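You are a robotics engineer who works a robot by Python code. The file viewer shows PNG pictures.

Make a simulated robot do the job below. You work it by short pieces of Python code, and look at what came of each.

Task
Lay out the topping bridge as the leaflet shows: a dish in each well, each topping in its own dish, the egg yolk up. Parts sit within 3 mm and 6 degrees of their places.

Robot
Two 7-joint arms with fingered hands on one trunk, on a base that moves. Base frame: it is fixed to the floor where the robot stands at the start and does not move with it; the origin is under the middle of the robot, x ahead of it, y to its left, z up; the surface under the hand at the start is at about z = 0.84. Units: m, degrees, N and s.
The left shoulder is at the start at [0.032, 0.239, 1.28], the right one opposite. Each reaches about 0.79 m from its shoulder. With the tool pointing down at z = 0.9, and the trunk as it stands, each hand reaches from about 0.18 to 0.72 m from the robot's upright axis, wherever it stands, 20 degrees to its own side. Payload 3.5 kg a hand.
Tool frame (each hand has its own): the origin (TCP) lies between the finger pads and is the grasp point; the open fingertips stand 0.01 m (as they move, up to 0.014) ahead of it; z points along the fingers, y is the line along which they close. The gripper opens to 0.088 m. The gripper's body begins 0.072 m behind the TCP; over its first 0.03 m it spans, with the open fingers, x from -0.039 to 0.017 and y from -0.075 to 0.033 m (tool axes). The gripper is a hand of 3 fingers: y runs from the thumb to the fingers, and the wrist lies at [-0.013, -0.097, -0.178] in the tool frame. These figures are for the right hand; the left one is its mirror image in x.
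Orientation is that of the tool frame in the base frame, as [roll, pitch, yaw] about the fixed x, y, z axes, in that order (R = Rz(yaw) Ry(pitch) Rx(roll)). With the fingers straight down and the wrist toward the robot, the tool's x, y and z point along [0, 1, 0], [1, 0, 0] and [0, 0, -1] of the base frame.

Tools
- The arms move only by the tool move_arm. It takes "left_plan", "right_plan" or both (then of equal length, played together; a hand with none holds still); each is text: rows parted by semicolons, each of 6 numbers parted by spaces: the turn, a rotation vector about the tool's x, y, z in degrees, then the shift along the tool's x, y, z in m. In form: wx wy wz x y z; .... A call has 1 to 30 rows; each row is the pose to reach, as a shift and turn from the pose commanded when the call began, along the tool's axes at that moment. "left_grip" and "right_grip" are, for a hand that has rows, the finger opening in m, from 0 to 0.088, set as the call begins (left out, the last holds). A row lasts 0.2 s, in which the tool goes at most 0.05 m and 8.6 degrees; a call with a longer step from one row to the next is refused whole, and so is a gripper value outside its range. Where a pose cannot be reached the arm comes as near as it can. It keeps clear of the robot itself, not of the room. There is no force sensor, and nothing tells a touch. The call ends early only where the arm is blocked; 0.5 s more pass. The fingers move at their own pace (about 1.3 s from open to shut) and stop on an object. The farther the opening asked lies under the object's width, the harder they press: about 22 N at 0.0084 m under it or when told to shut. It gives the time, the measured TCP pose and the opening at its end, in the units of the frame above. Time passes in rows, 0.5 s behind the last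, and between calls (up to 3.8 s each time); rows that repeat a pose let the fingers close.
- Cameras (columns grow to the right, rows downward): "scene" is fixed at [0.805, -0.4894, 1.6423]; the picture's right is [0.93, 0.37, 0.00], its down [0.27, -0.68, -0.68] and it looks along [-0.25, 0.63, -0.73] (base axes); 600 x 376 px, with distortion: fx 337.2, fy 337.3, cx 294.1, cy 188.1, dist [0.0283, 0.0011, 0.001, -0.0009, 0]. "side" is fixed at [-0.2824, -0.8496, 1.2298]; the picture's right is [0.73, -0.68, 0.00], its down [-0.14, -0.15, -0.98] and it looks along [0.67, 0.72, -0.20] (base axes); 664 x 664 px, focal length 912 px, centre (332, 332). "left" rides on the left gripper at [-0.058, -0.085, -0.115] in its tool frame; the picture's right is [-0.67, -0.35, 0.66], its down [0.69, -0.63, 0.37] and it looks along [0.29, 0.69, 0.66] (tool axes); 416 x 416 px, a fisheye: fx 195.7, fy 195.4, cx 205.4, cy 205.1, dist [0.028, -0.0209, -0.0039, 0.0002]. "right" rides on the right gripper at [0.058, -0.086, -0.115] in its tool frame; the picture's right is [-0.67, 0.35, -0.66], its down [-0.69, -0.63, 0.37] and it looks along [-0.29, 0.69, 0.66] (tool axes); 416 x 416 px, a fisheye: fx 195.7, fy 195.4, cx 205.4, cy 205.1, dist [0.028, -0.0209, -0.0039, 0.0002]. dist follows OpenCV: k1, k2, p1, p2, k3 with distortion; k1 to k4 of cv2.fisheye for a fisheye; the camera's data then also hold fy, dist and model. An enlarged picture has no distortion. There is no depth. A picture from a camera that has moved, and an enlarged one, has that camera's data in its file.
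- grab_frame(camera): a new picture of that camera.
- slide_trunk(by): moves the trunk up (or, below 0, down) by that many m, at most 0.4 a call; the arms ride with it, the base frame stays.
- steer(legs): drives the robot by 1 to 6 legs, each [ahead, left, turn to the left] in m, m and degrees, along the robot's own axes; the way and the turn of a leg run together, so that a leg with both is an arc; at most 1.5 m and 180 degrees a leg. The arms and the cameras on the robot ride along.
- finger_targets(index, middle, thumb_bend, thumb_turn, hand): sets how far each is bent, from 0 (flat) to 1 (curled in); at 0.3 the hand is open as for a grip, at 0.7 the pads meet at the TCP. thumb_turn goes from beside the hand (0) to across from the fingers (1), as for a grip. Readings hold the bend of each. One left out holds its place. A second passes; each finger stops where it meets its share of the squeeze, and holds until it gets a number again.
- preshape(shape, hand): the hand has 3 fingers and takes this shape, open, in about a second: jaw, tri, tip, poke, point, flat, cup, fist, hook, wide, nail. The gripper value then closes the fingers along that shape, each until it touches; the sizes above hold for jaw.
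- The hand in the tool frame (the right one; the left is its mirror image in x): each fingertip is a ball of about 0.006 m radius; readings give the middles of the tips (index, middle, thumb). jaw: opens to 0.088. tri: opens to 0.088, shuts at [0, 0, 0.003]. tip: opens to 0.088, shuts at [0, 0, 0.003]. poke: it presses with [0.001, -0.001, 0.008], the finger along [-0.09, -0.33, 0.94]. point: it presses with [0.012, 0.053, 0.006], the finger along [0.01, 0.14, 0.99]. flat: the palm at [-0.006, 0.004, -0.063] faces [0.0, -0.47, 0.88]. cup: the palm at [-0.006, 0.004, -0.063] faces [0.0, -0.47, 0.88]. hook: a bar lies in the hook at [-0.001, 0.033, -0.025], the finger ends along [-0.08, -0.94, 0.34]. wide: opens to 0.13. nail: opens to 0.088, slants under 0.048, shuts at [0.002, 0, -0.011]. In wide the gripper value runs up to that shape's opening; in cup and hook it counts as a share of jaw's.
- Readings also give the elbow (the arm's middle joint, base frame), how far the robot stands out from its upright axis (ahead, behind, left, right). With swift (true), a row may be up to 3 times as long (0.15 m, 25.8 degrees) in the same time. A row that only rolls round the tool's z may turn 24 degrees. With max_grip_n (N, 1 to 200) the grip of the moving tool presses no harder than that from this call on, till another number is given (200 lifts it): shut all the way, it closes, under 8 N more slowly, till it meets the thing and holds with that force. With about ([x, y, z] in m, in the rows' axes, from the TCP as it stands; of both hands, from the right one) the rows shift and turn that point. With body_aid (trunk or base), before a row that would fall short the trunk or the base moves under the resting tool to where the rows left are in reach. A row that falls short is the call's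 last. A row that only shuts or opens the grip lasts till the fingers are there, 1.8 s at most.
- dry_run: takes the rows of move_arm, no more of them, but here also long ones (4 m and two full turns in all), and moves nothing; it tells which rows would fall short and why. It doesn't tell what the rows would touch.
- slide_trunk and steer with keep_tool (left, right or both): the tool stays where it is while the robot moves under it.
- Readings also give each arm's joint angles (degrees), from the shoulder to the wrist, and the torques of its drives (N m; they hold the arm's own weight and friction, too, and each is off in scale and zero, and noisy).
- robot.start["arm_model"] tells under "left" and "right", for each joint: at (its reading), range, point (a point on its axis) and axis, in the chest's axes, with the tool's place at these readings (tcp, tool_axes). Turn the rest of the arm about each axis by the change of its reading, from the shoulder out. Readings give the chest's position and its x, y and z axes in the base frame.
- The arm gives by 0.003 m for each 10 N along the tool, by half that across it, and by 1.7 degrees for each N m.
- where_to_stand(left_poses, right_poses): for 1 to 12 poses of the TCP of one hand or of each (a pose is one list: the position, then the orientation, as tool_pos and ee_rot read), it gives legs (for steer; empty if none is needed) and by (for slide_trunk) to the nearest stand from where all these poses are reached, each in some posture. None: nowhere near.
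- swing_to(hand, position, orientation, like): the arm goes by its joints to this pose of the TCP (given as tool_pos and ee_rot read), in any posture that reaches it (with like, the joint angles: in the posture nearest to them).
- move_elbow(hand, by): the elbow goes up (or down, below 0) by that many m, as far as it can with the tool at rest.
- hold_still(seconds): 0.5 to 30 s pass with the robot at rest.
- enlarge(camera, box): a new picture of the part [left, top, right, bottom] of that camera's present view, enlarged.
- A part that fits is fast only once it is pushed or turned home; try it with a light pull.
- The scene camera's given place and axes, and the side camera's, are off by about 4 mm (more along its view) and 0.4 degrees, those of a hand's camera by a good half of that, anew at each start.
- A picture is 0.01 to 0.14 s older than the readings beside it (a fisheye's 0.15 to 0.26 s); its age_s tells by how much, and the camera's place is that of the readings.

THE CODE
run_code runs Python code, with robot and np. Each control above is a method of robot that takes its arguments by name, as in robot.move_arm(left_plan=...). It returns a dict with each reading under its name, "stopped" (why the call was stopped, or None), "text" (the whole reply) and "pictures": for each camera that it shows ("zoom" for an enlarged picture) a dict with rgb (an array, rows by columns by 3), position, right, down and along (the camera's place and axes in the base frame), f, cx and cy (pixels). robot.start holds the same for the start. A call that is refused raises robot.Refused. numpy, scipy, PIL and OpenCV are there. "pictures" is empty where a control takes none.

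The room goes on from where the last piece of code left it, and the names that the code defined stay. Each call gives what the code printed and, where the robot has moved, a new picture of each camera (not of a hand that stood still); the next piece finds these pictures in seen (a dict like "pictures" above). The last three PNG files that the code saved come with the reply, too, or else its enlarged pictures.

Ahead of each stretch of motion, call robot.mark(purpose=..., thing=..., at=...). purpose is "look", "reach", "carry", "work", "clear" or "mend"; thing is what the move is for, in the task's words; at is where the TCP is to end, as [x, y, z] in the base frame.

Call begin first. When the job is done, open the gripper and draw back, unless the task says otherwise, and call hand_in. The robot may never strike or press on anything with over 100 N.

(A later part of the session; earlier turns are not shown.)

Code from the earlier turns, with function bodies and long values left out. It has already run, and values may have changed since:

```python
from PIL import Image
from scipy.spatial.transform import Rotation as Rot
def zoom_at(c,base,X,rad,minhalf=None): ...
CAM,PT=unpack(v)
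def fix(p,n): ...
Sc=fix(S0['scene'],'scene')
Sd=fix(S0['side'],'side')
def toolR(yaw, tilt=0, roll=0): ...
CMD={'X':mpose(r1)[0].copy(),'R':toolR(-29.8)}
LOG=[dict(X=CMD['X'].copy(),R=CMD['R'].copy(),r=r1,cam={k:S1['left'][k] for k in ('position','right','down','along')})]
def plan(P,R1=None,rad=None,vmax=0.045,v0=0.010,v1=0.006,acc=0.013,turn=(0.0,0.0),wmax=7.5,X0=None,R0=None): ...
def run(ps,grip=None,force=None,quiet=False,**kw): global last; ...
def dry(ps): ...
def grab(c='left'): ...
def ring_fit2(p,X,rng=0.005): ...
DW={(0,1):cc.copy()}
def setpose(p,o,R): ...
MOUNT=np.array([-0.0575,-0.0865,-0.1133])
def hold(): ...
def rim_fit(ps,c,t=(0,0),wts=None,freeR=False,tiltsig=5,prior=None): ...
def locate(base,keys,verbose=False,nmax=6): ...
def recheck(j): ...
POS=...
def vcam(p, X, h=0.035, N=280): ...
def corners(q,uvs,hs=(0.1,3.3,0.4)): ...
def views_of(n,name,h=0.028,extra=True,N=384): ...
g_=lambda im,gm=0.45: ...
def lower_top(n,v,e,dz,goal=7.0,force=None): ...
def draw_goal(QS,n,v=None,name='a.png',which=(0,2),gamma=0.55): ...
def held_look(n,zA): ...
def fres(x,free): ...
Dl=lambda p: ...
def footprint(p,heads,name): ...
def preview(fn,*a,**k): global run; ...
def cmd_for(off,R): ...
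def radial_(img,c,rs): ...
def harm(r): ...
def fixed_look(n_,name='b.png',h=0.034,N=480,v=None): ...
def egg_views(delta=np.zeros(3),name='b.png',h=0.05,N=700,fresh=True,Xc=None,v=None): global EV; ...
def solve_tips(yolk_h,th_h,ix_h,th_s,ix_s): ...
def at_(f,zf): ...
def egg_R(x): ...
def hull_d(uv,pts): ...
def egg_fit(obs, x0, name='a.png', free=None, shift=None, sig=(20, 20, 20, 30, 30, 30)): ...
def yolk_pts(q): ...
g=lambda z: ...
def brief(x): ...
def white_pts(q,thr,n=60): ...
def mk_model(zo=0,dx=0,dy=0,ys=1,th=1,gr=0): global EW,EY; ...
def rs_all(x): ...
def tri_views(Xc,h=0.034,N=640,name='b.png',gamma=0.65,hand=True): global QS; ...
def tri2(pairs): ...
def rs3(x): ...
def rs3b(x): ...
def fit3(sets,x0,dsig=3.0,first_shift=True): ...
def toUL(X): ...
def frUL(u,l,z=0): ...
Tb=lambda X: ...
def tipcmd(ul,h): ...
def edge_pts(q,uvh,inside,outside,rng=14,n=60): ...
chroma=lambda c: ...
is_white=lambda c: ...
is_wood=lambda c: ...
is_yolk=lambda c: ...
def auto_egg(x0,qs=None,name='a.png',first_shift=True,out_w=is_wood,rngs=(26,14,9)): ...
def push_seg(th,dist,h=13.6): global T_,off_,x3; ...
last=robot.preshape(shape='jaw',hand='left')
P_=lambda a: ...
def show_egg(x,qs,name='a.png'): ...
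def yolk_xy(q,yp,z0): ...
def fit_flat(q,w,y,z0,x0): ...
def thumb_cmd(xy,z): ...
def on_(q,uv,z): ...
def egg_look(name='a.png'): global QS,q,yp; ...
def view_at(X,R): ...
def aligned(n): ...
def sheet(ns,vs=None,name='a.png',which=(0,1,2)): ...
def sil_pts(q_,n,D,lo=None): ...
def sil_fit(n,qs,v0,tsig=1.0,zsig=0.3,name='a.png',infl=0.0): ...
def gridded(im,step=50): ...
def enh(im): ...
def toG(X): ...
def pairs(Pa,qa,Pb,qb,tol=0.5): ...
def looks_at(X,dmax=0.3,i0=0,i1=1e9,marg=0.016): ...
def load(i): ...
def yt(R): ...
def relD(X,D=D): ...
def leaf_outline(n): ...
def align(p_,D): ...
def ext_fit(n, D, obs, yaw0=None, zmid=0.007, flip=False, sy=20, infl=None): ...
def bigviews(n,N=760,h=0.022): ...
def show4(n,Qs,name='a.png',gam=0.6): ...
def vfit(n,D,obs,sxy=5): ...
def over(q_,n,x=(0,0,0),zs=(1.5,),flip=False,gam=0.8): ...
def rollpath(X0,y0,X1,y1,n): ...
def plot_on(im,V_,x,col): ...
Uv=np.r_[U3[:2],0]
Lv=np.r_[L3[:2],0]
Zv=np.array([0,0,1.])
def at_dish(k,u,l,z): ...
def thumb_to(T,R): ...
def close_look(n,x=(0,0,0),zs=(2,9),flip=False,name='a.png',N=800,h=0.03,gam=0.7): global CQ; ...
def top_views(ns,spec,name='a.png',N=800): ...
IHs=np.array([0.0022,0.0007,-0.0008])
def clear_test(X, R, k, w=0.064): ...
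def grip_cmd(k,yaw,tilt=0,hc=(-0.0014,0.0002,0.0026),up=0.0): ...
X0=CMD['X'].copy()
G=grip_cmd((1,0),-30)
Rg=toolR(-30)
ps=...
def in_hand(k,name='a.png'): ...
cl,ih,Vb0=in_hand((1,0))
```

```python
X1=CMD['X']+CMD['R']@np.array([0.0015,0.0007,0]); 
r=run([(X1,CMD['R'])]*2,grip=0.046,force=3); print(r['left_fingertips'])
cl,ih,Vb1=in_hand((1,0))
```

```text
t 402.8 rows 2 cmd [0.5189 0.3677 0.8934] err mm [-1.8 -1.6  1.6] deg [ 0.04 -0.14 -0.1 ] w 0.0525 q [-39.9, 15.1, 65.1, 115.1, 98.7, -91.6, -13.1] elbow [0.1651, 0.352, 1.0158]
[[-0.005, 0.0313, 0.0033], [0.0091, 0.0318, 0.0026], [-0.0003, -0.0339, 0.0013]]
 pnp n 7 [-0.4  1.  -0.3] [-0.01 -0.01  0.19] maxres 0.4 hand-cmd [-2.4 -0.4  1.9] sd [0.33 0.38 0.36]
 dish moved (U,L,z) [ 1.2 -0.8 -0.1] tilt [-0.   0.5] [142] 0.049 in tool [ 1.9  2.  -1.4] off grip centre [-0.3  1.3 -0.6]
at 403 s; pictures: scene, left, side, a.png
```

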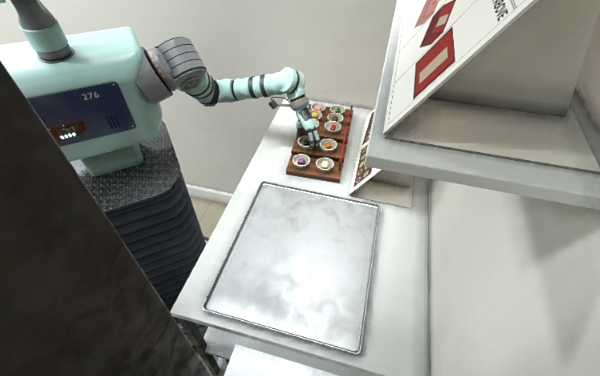

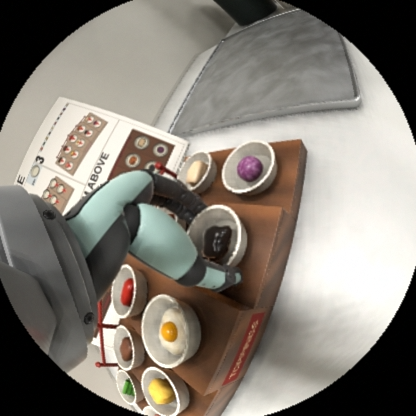

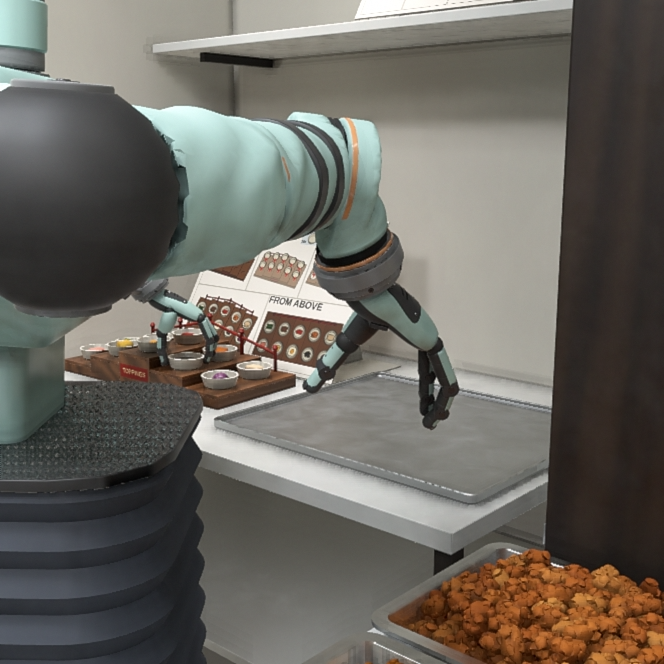

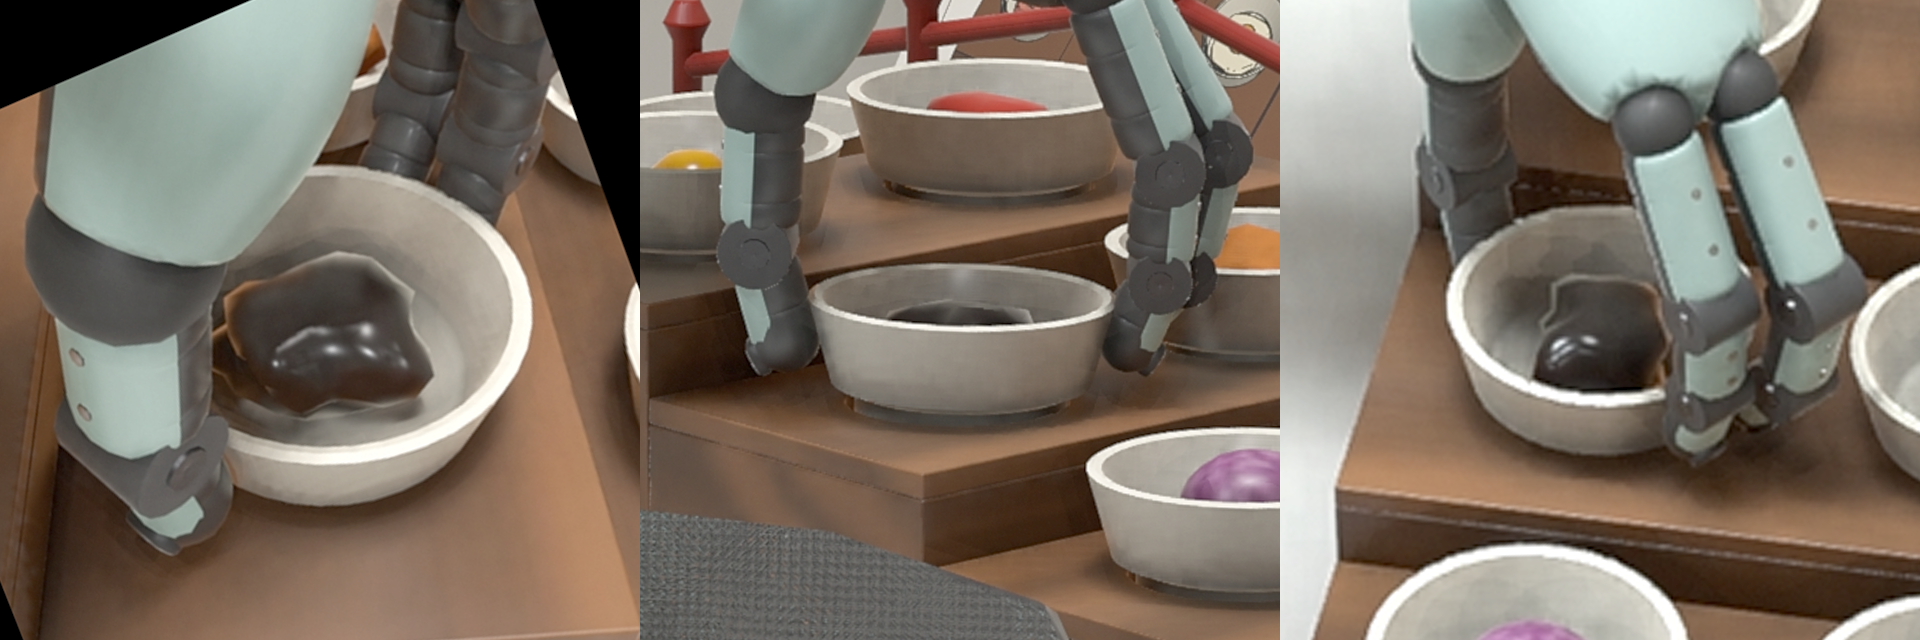

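```python
def turn_dish(ang,ih,shift=(0,0),n=None):
    X0,R0=CMD['X'].copy(),CMD['R'].copy(); c=X0+R0@ih; n=n or max(2,int(np.ceil(abs(ang)/3.5))); ps=[]
    for f in np.linspace(0,1,n+1)[1:]:
        R_=Rot.from_euler('z',ang*f,degrees=True).as_matrix()@R0; ps.append((c+f*(shift[0]*Uv+shift[1]*Lv)*1e-3-R_@ih,R_))
    robot.mark(purpose='mend',thing="the dish, turned in its well so that its topping lies as drawn",at=ps[-1][0].tolist())
    return run(ps)
r=turn_dish(-4.7,ih,(-0.9,0.8))
cl,ih,Vb2=in_hand((1,0),'b.png')
assert abs(cl[2]-DW[(1,0)][2])<0.0015
r=run(hold()*2,grip=0.062); print(r['left_fingertips'])
cl,ih,Vb3=in_hand((1,0))
D=DW[(1,0)]; Xc=D-[0,0,0.007]
Image.fromarray(np.hstack([gridded(g_(vcam(align(V_,D),Xc,0.022,760)['rgb'],0.55)) for V_ in (Vb0,Vb3)])).save('c.png')
```

```text
t 403.6 rows 2 cmd [0.5178 0.3686 0.8934] err mm [-0.6 -1.9  2.8] deg [ 0.16 -0.11 -0.  ] w 0.0499 q [-39.9, 16.5, 65.2, 113.2, 102.2, -93.6, -16.7] elbow [0.1697, 0.3569, 1.0234]
 pnp n 6 [-2.  -0.  -0.9] [0.52 0.14 0.84] maxres 0.6 hand-cmd [-1.9 -2.2  2.3] sd [0.45 0.62 0.47]
 dish moved (U,L,z) [0.7 0.5 0.4] tilt [-0.2  1.6] [140] 0.049 in tool [ 3.6  0.5 -1.5] off grip centre [ 1.4 -0.2 -0.7]
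t 404.9 rows 2 cmd [0.5178 0.3686 0.8934] err mm [-0.7 -1.9  2.9] deg [ 0.11 -0.2   0.2 ] w 0.0617 q [-39.9, 16.5, 65.2, 113.3, 102.2, -93.6, -16.6] elbow [0.1697, 0.3569, 1.0234]
[[-0.0055, 0.0375, 0.0032], [0.0085, 0.037, 0.0031], [-0.001, -0.0393, 0.0023]]
 pnp n 6 [-1.4  1.1 -0.8] [-0.01 -0.07  0.07] maxres 0.6 hand-cmd [-1.4 -1.3  2.6] sd [0.35 0.44 0.39]
 dish moved (U,L,z) [ 1.5  0.4 -0.4] tilt [ 0.1 -0.1] [144] 0.044 in tool [ 3.   1.3 -0.4] off grip centre [0.8 0.6 0.4]
  align [0.  0.3 0.1] [137] 0.044
  align [-0.5 -0.6 -0.5] [144] 0.044
at 405 s; pictures: scene, left, side, b.png, a.png, c.png
```

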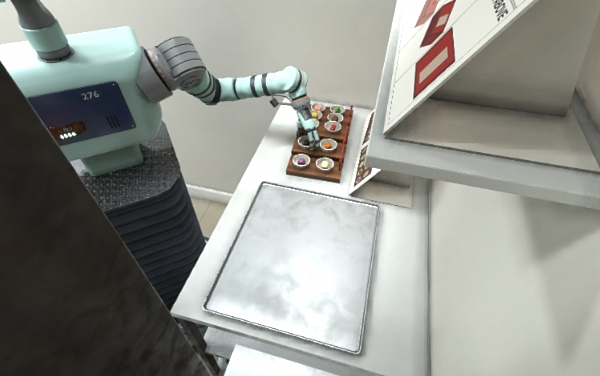

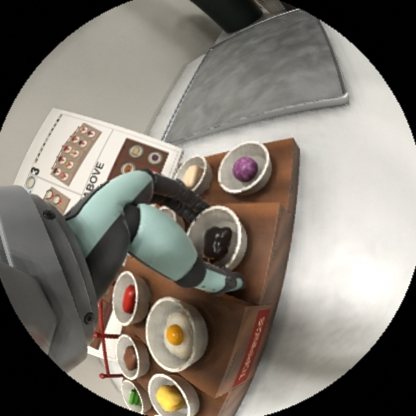

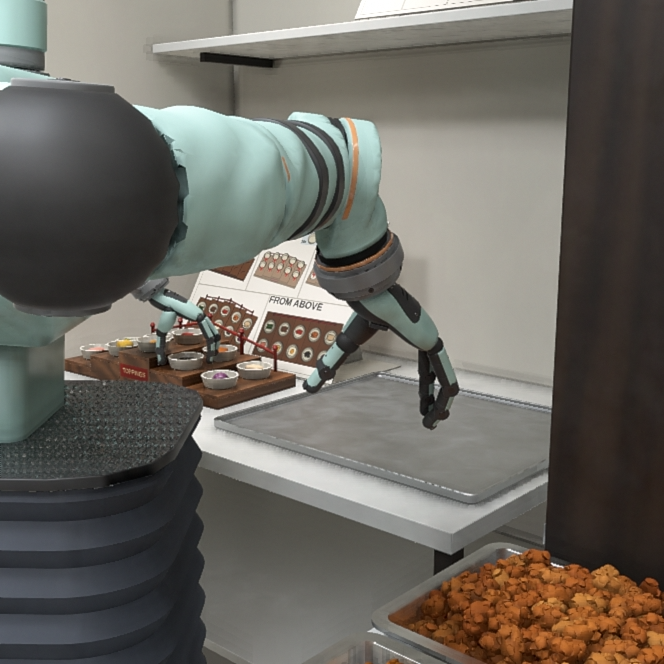

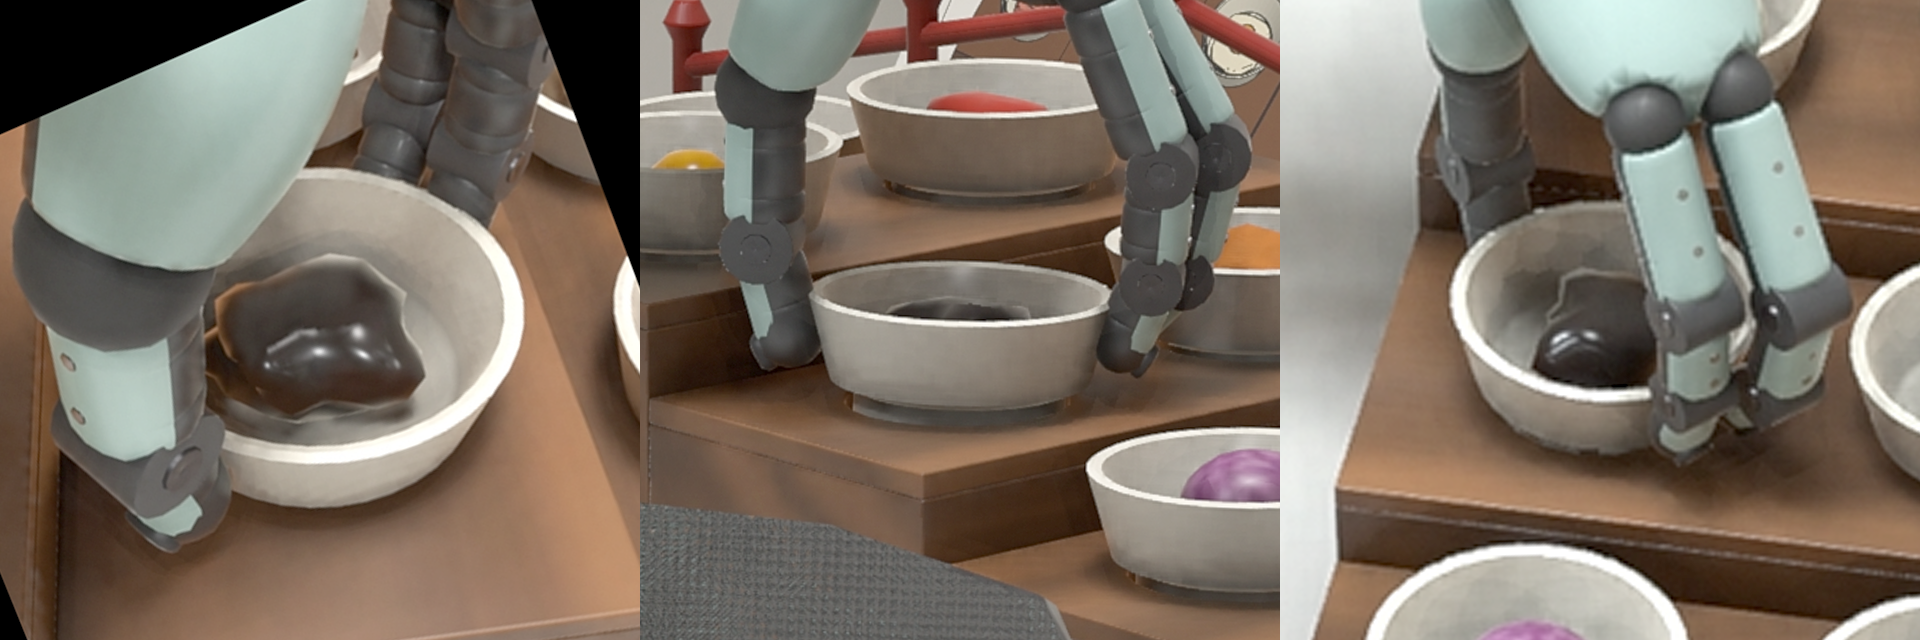

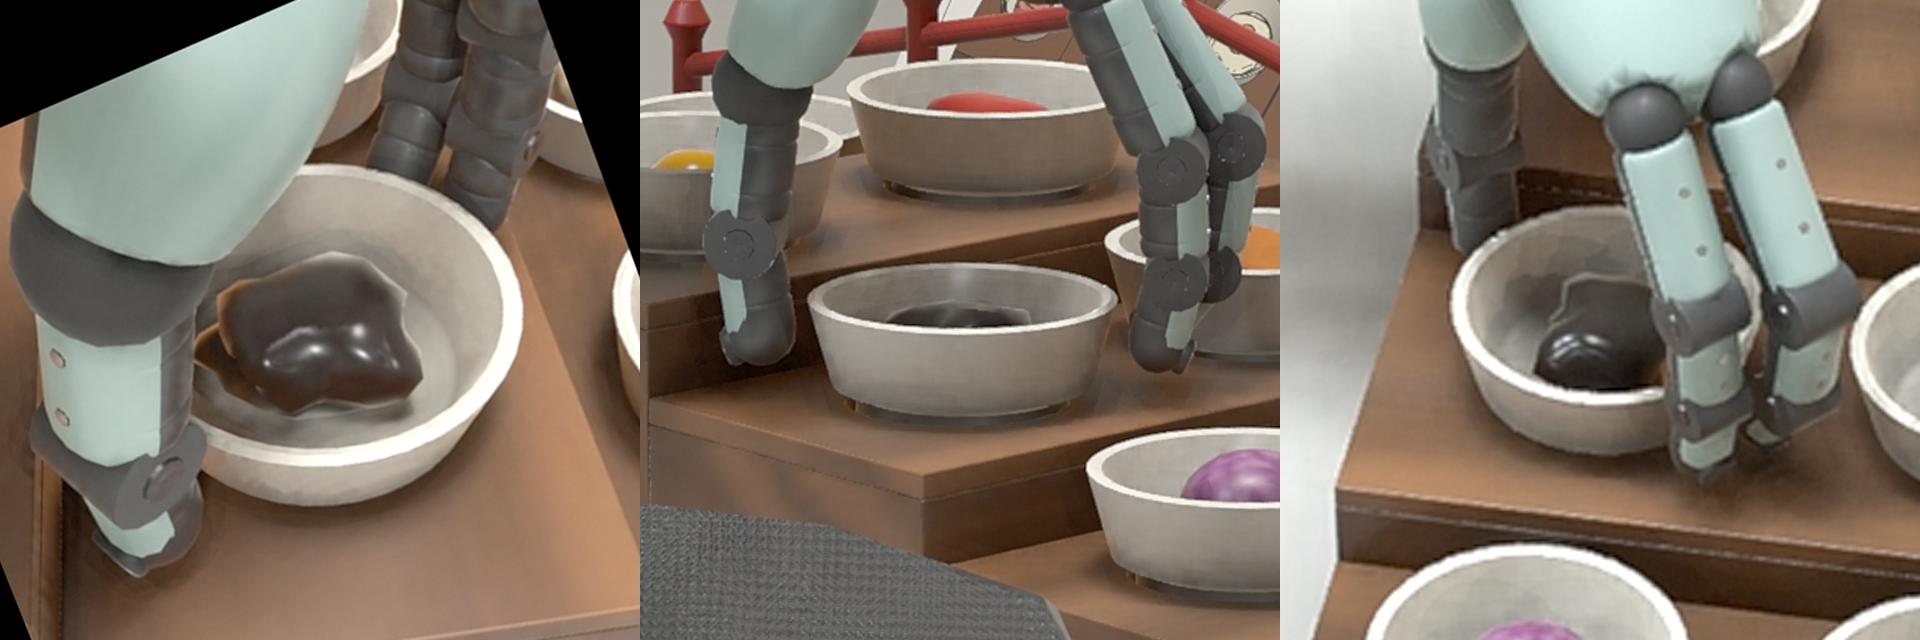

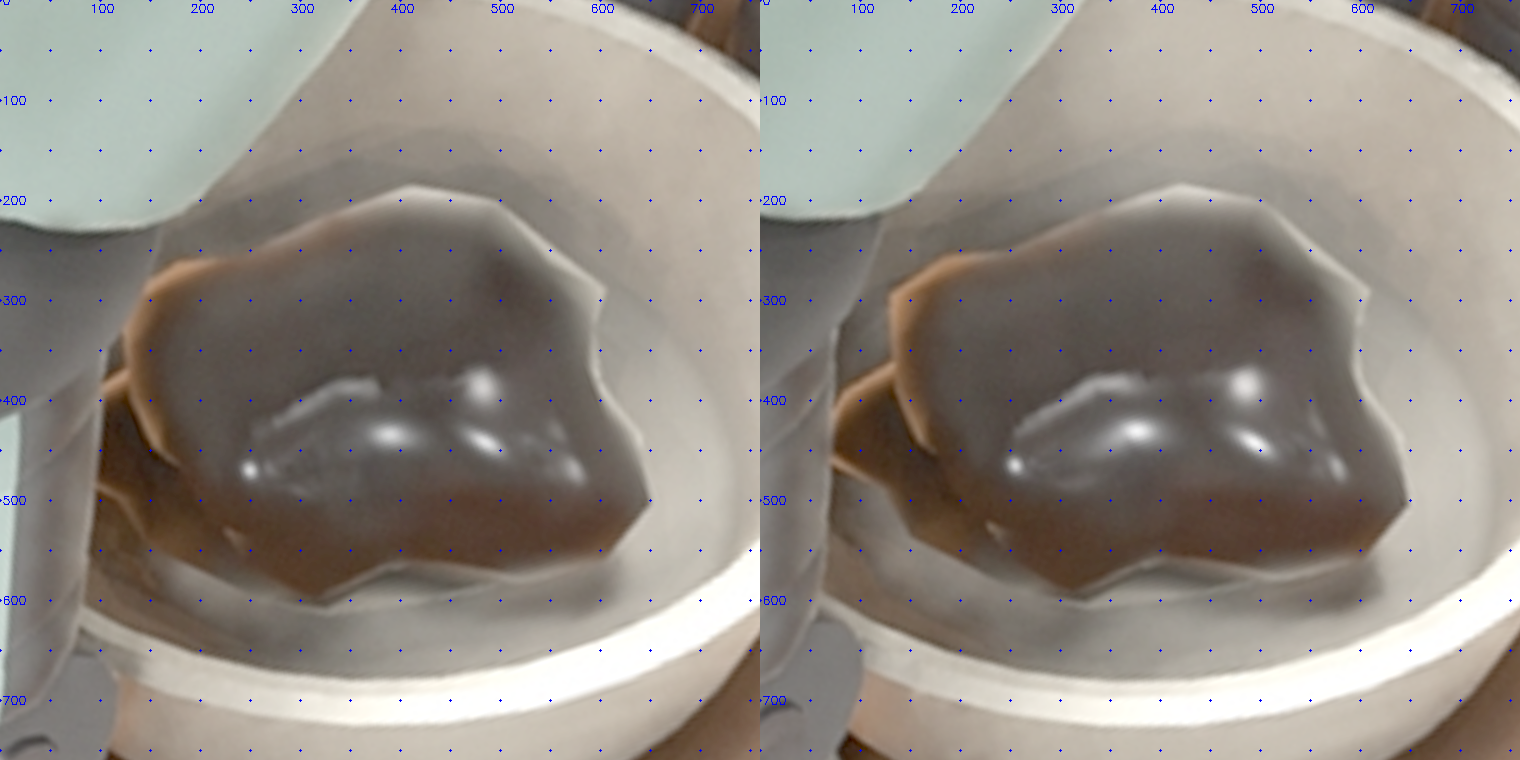

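```python
Vs={c:fix(zoom_at(c,seen[c],DW[(1,0)]-[0,0,0.006],0.045),c) for c in ('side','scene')}
cw,tw,inf=rim_fit([Vs['side'],Vs['scene']],DW[(1,0)]+0.001*Uv); print(relD(cw,DW[(1,0)]),tw,inf['n'],inf['med']); DW[(1,0)]=np.r_[cw[:2],DW[(1,0)][2]]
for i,l_ in enumerate(LOG):
    if i in (21,22,26,27,31,32,98,99): print(i,((np.array(l_['r']['left_tool_pos'])-l_['X'])*1e3).round(1))
X0=CMD['X'].copy(); k=(1,1); Rg=toolR(47.5,3); G=grip_cmd(k,47.5,3,hc=(-0.0012,0.0002,0.0026),up=0.0005)
Hh=G+[0,0,0.014]
ps=plan([np.r_[X0[:2],0.940],np.r_[G[:2],0.940],Hh],Rg,rad=[0.018,0.012],turn=(0.022,0.022),vmax=0.03,v0=0.006,v1=0.003,acc=0.009,wmax=8.2)
for X,R_ in ps: print(X.round(4),yt(R_),clear_test(X,R_,None,0.0617))
print(dry(ps))
```

```text
[ 1.1  0.6 -0. ] [0.0575 0.0085] [196, 160] 0.089
21 [-0.2  0.6  0.5]
22 [-0.9  0.1  1.8]
26 [-0.9  1.2  2.1]
27 [-0.4 -0.2  2.1]
31 [0.5 0.8 2.3]
32 [-0.5  1.6  1.9]
98 [-0.6  2.   2.2]
99 [-0.4  2.2  2.3]
[0.5178 0.3686 0.9037] (-35.0, -0.0) {'rail': 80.4, 'post': 79.6, 'dishes': 1.0, 'steps': 7.6}
[0.5178 0.3686 0.9211] (-32.0, 0.0) {'rail': 82.5, 'post': 79.8, 'dishes': 14.1, 'steps': 19.7}
[0.5204 0.3689 0.9331] (-24.0, 0.0) {'rail': 81.2, 'post': 75.7, 'dishes': 26.0, 'steps': 31.9}
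[0.528  0.3698 0.9389] (-16.0, 1.0) {'rail': 74.9, 'post': 67.9, 'dishes': 30.8, 'steps': 39.1}
[0.5365 0.3708 0.94  ] (-8.0, 1.0) {'rail': 66.7, 'post': 59.3, 'dishes': 31.7, 'steps': 42.6}
[0.5447 0.3718 0.94  ] (0.0, 1.0) {'rail': 59.4, 'post': 52.2, 'dishes': 31.5, 'steps': 45.6}
[0.5527 0.3728 0.94  ] (8.0, 2.0) {'rail': 53.2, 'post': 46.3, 'dishes': 31.3, 'steps': 46.1}
[0.5607 0.3737 0.94  ] (16.0, 2.0) {'rail': 47.5, 'post': 41.1, 'dishes': 31.1, 'steps': 43.4}
[0.569  0.3747 0.94  ] (24.0, 2.0) {'rail': 40.5, 'post': 33.3, 'dishes': 30.9, 'steps': 41.1}
[0.5781 0.3758 0.94  ] (32.0, 3.0) {'rail': 33.3, 'post': 26.4, 'dishes': 30.8, 'steps': 39.3}
[0.5886 0.3771 0.9394] (40.0, 3.0) {'rail': 25.7, 'post': 20.0, 'dishes': 29.9, 'steps': 37.5}
[0.596  0.378  0.9277] (48.0, 3.0) {'rail': 13.5, 'post': 12.7, 'dishes': 19.7, 'steps': 25.7}
[0.596  0.378  0.9143] (48.0, 3.0) {'rail': 9.3, 'post': 9.5, 'dishes': 7.7, 'steps': 14.1}
[0.596  0.378  0.9079] (48.0, 3.0) {'rail': 7.8, 'post': 8.9, 'dishes': 3.4, 'steps': 9.7}
every row is in reach
at 405 s; pictures: scene, side, 2159_zoom.png, 2160_zoom.png
```

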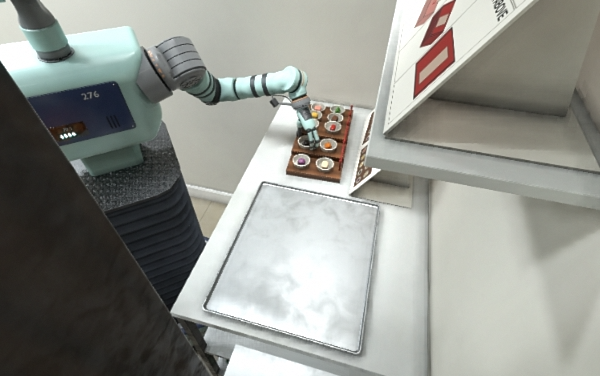

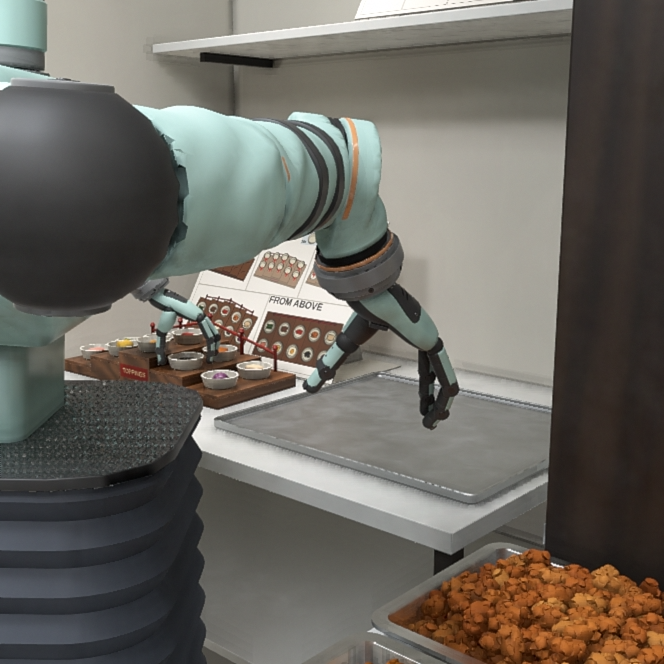

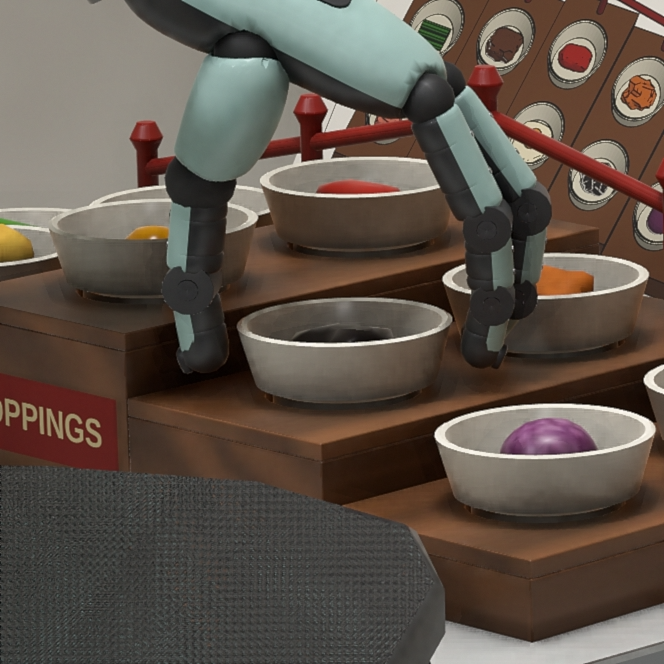

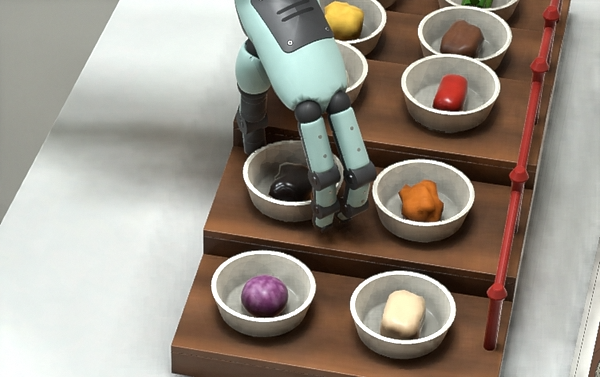

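```python
ims=[]; SQ={}
for n,x in (('orange',(0.6,-0.7,13.5)),('red',(0.8,1.0,-3))):
    D=DW[POS[n]]; Xc=D-[0,0,0.007]; recheck(POS[n]); SQ[n]=vcam(fix(zoom_at('scene',Sc,Xc,0.03),'scene'),Xc,0.022,800); ims.append(gridded(over(SQ[n],n,x,(2,10) if n=='orange' else (3,9))))
Image.fromarray(np.hstack(ims)).save('a.png')
HC48=(0.0029,0.0008,0.0026)
G=grip_cmd(k,47.5,3,hc=HC48,up=0.0005); print((G-DW[k])*1e3)
Hh=G+[0,0,0.014]
ps=plan([np.r_[X0[:2],0.940],np.r_[G[:2],0.940],Hh],Rg,rad=[0.018,0.012],turn=(0.022,0.022),vmax=0.03,v0=0.006,v1=0.003,acc=0.009,wmax=8.2)
print(len(ps),dry(ps))
```

```text
placed (1, 1) [-0.9 -0.8 19.7] [0.  0.1] [236] 0.117
placed (2, 1) [ 0.9  0.2 19.7] [0.2 0.1] [234] 0.099
[-1.722  -2.7708 -2.9355]
14 every row is in reach
at 405 s; pictures: scene, side, a.png
```

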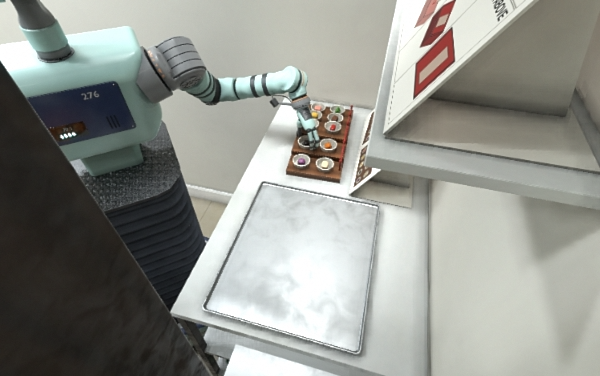

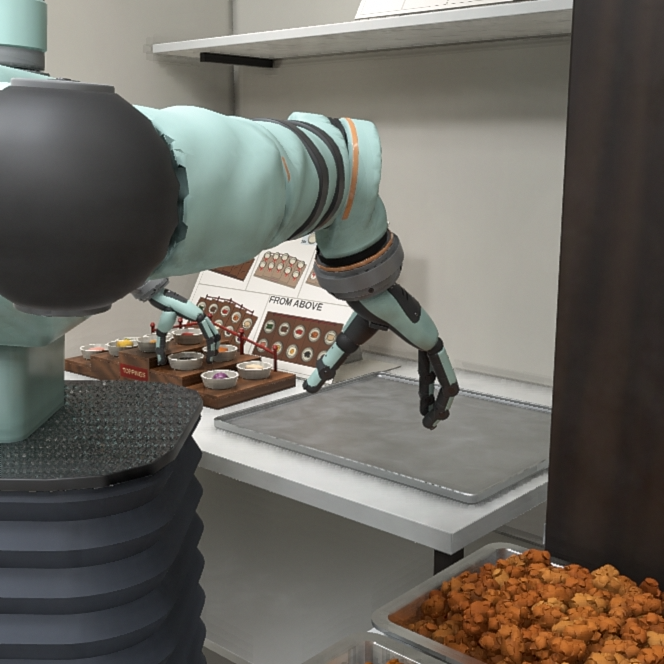

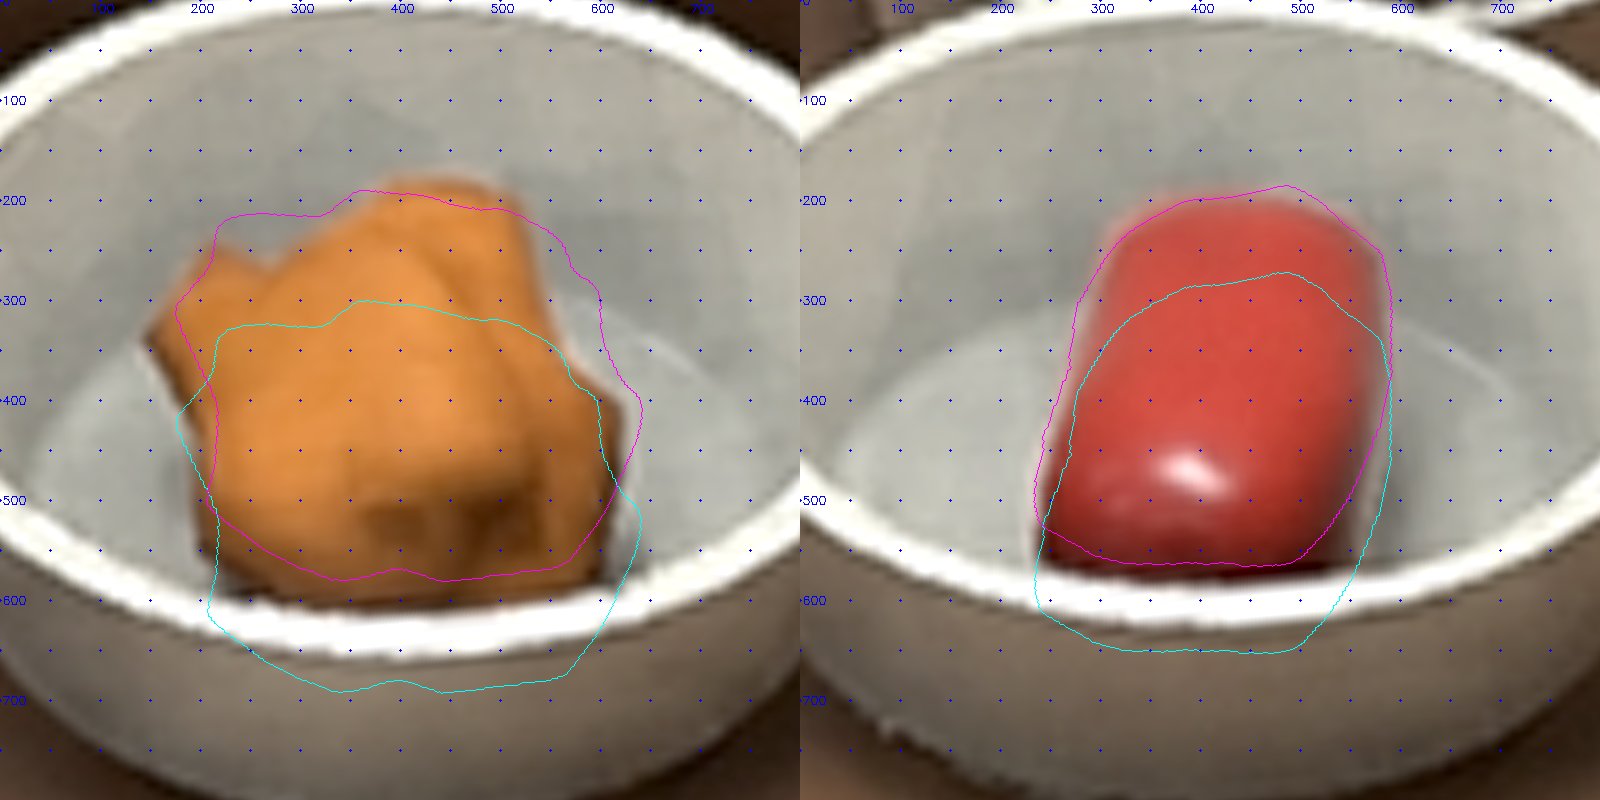

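```python
robot.mark(purpose='mend',thing="the orange topping's dish, to turn it square",at=G.tolist())
r=run(ps)
cl,ih,Vo0=in_hand(k); print(last['left_fingertips'])
```

```text
t 408.3 rows 14 cmd [0.5919 0.3771 0.9079] err mm [-1.5 -3.5  2.2] deg [0.07 0.07 0.1 ] w 0.0617 q [-20.2, 16.0, 56.9, 123.9, 40.6, -111.8, 77.8] elbow [0.2497, 0.2993, 0.9603]
 pnp n 5 [ 1.8 -0.8 -0.1] [-0.03 -0.03  0.04] maxres 0.6 hand-cmd [ 1.  -3.1  3.3] sd [0.42 0.33 0.35]
 dish moved (U,L,z) [ 0.2  0.1 -0.4] tilt [ 0.  -0.1] [165] 0.04 in tool [ 3.4  4.3 15. ] off grip centre [ 1.2  3.6 15.8]
[[-0.0055, 0.0375, 0.0032], [0.0085, 0.037, 0.0031], [-0.001, -0.0393, 0.0023]]
at 408 s; pictures: scene, left, side, a.png
```

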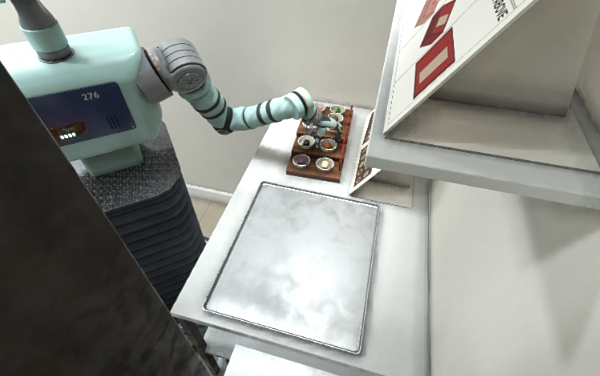

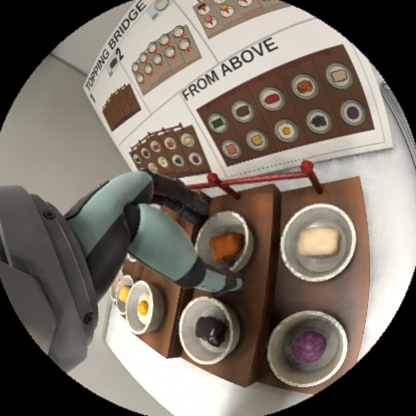

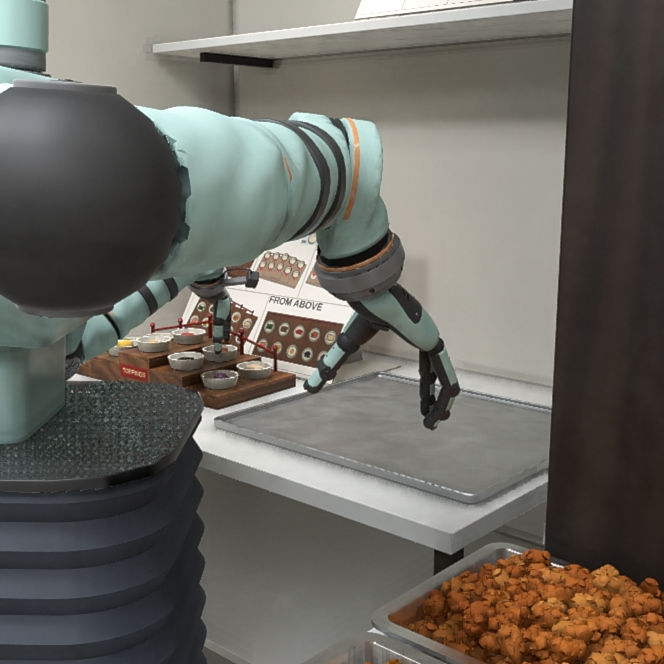

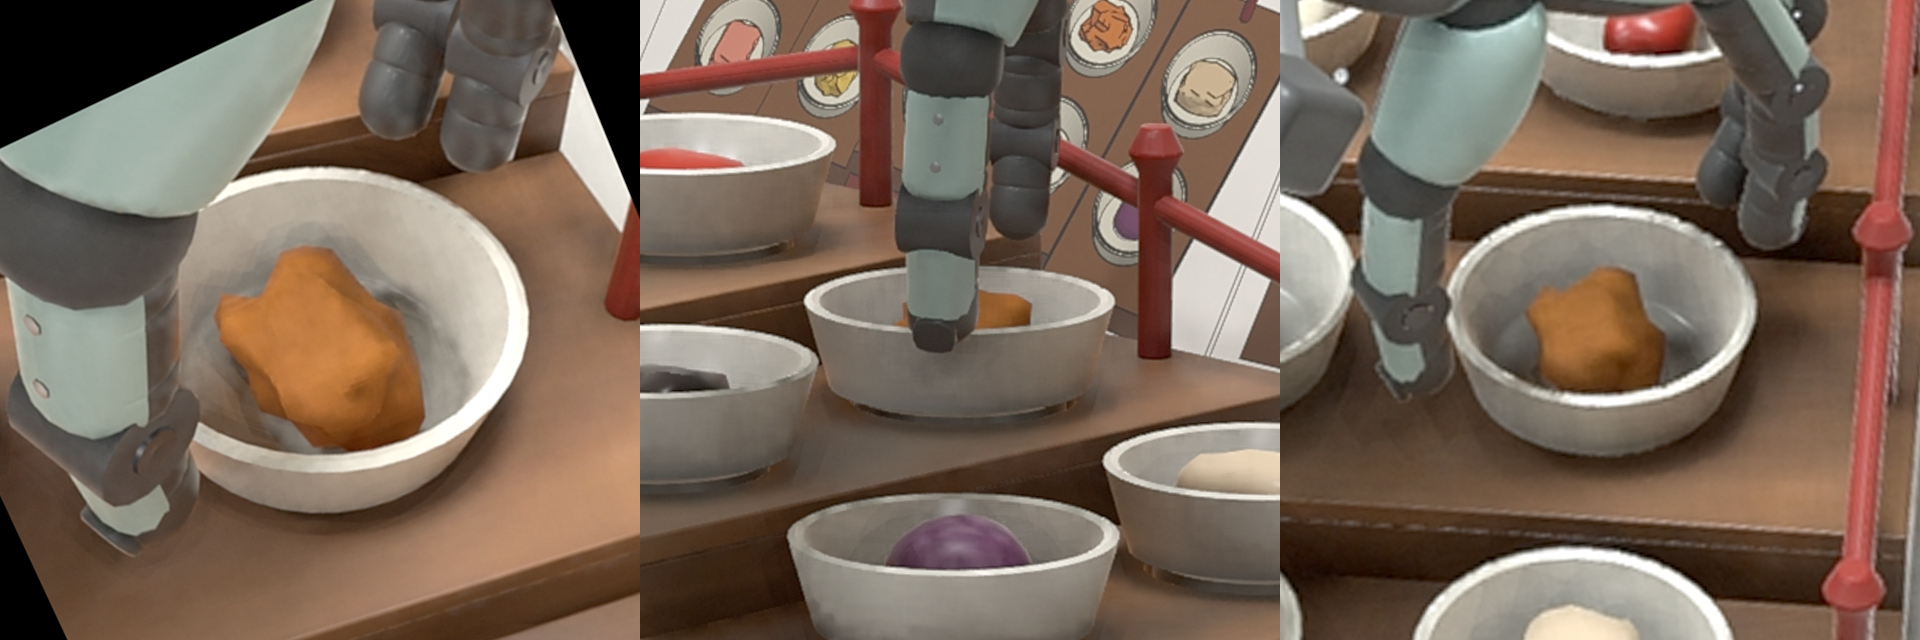

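```python
mv=CMD['R']@(ih-IHs); print('move',(mv*1e3).round(1))
Xc=DW[k]-[0,0,0.004]
Qs=[vcam(fix(zoom_at('side',Sd,Xc,0.065),'side'),Xc,0.06,640),vcam(fix(zoom_at('scene',Sc,Xc,0.07),'scene'),Xc,0.06,640)]
for nm,a,b in (('thumb',(302,318),(140,365)),('index',(380,210),(492,220))):
    T_=tri2([(Qs[0],a),(Qs[1],b)]); print(nm,relD(T_,DW[k]),(CMD['R'].T@(T_-DW[k])*1e3).round(1))
TVT=top_views(['tan','black'],{'tan':((0,0,0),7,False),'black':((0,0,0),6,False)})
```

```text
move [  2.1   4.1 -15.6]
thumb [-30.5 -27.3   5.5] [ -1.8 -40.6  -7.6]
index [30.8 15.6 10.1] [-7.5 34.3 -8.4]
 pnp n 6 [ 1.8 -0.8 -0.1] [-0.05 -0.03  0.06] maxres 0.7 hand-cmd [ 0.9 -3.1  3.3] sd [0.42 0.31 0.33]
  align [-0.   0.1  0. ] [240] 0.038
tan az -133.0 el 70.0
  align [-0. -0. -0.] [238] 0.036
black az -62.0 el 47.0
at 408 s; pictures: a.png
```

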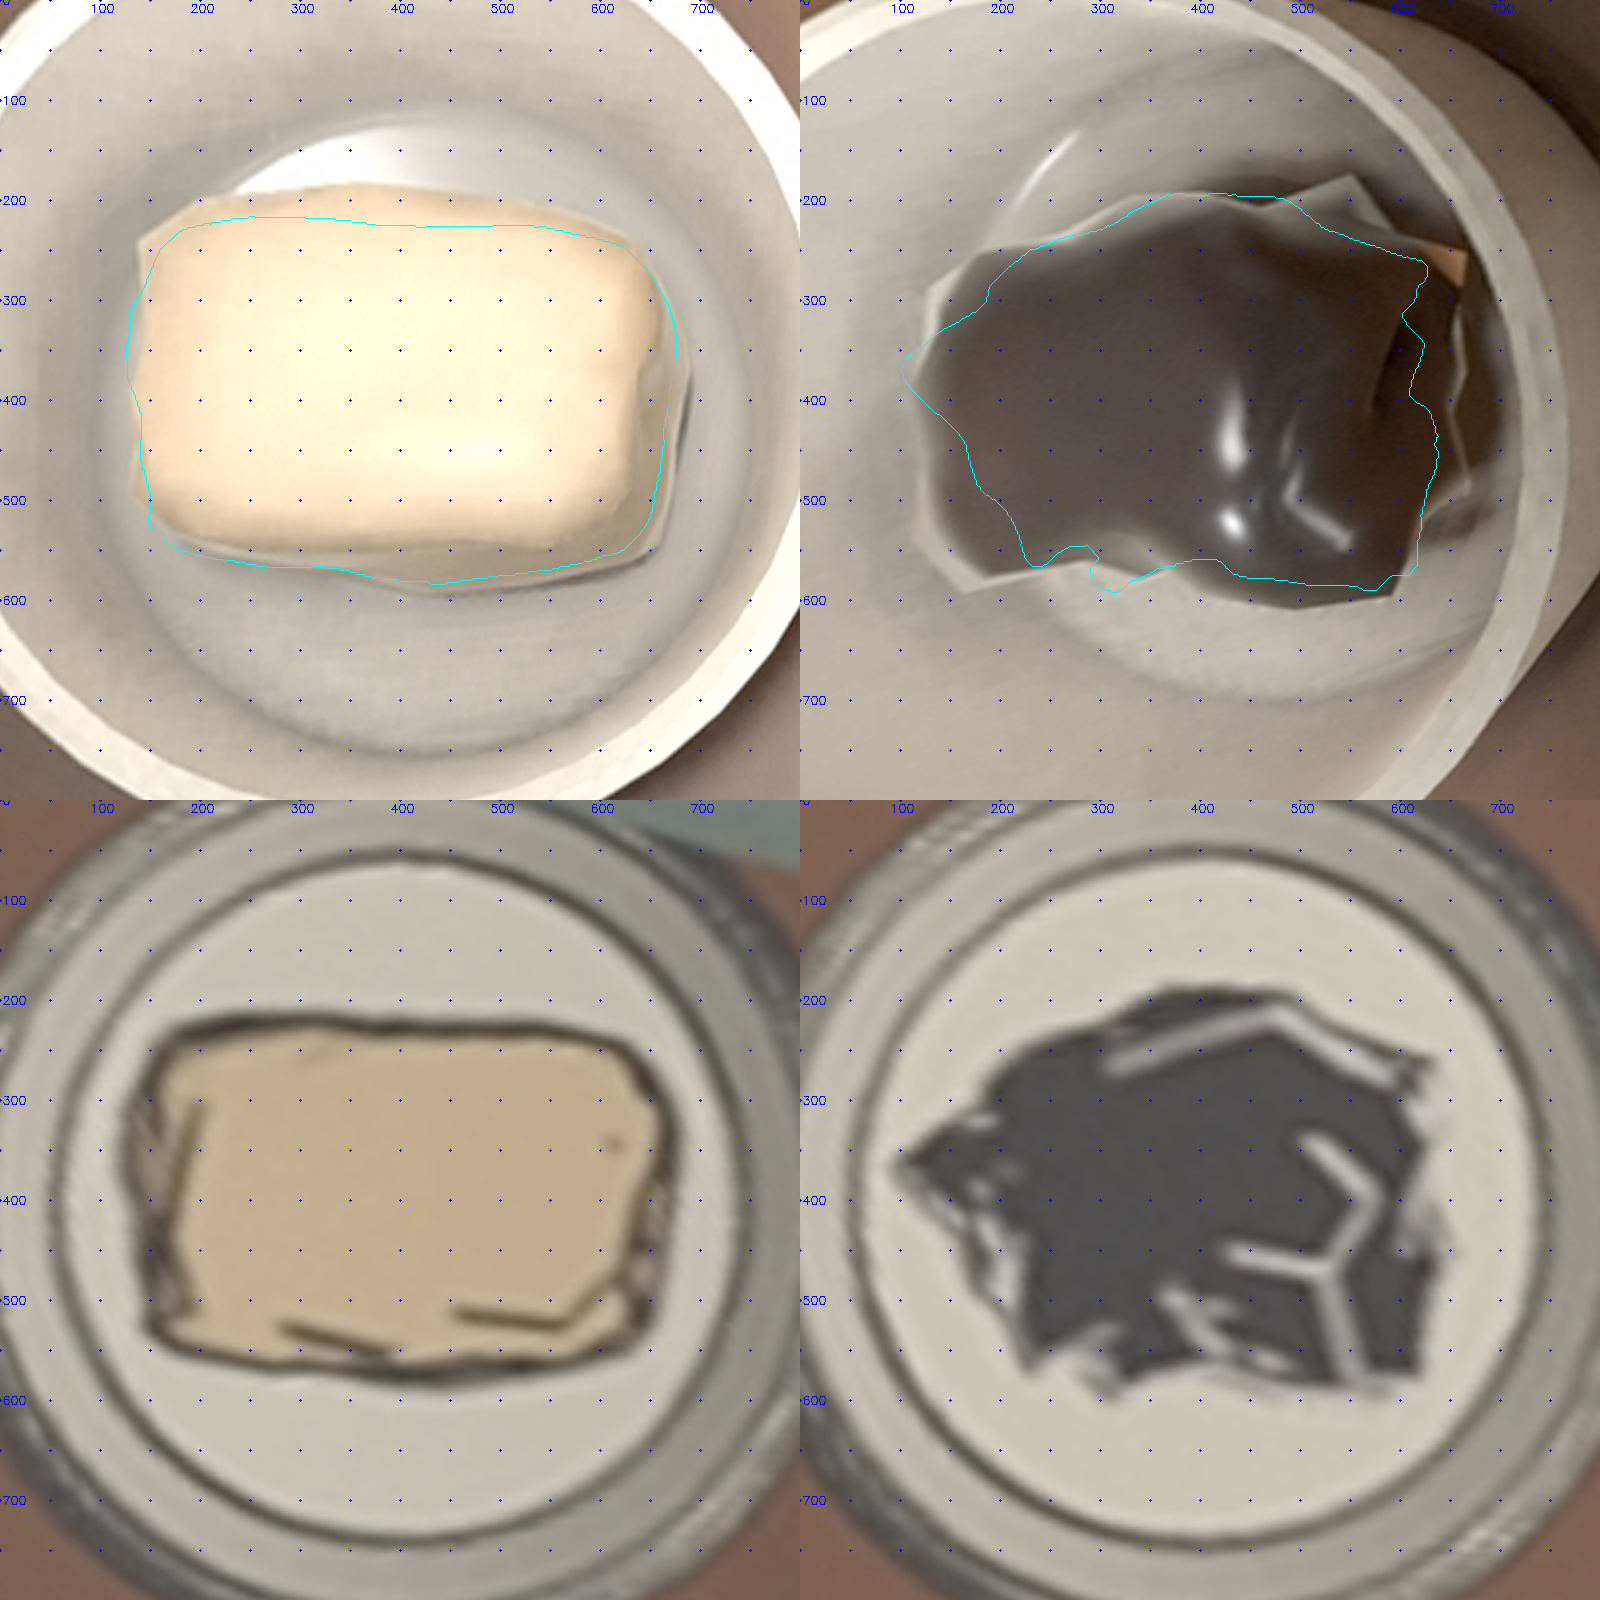

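```python
X0=CMD['X'].copy(); R0=CMD['R']; Rh=toolR(47.5)
sh=Rh@np.array([0.0008,0.0027,0]); Xg=X0+sh-[0,0,0.0145]
ps=[(X0+sh*0.85-[0,0,0.002],R0),(X0+sh-[0,0,0.007],R0),(X0+sh-[0,0,0.012],R0),(Xg,R0)]
r=run(ps); cl,ih,Vo1=in_hand(k)
```

```text
t 409.5 rows 4 cmd [0.5932 0.3797 0.8934] err mm [-1.3 -2.7  1.1] deg [-0.   0.   0.1] w 0.0617 q [-21.0, 15.5, 55.6, 121.6, 37.9, -107.1, 76.6] elbow [0.2437, 0.2971, 0.9573]
 pnp n 5 [3.3 0.9 1. ] [-0.    0.03 -0.03] maxres 0.4 hand-cmd [ 1.8 -2.2  3.3] sd [0.38 0.29 0.3 ]
 dish moved (U,L,z) [ 0.  0. -0.] tilt [-0.1  0.1] [138] 0.048 in tool [ 2.6  0.9 -0.1] off grip centre [0.4 0.2 0.7]
at 409 s; pictures: scene, left, side, a.png
```

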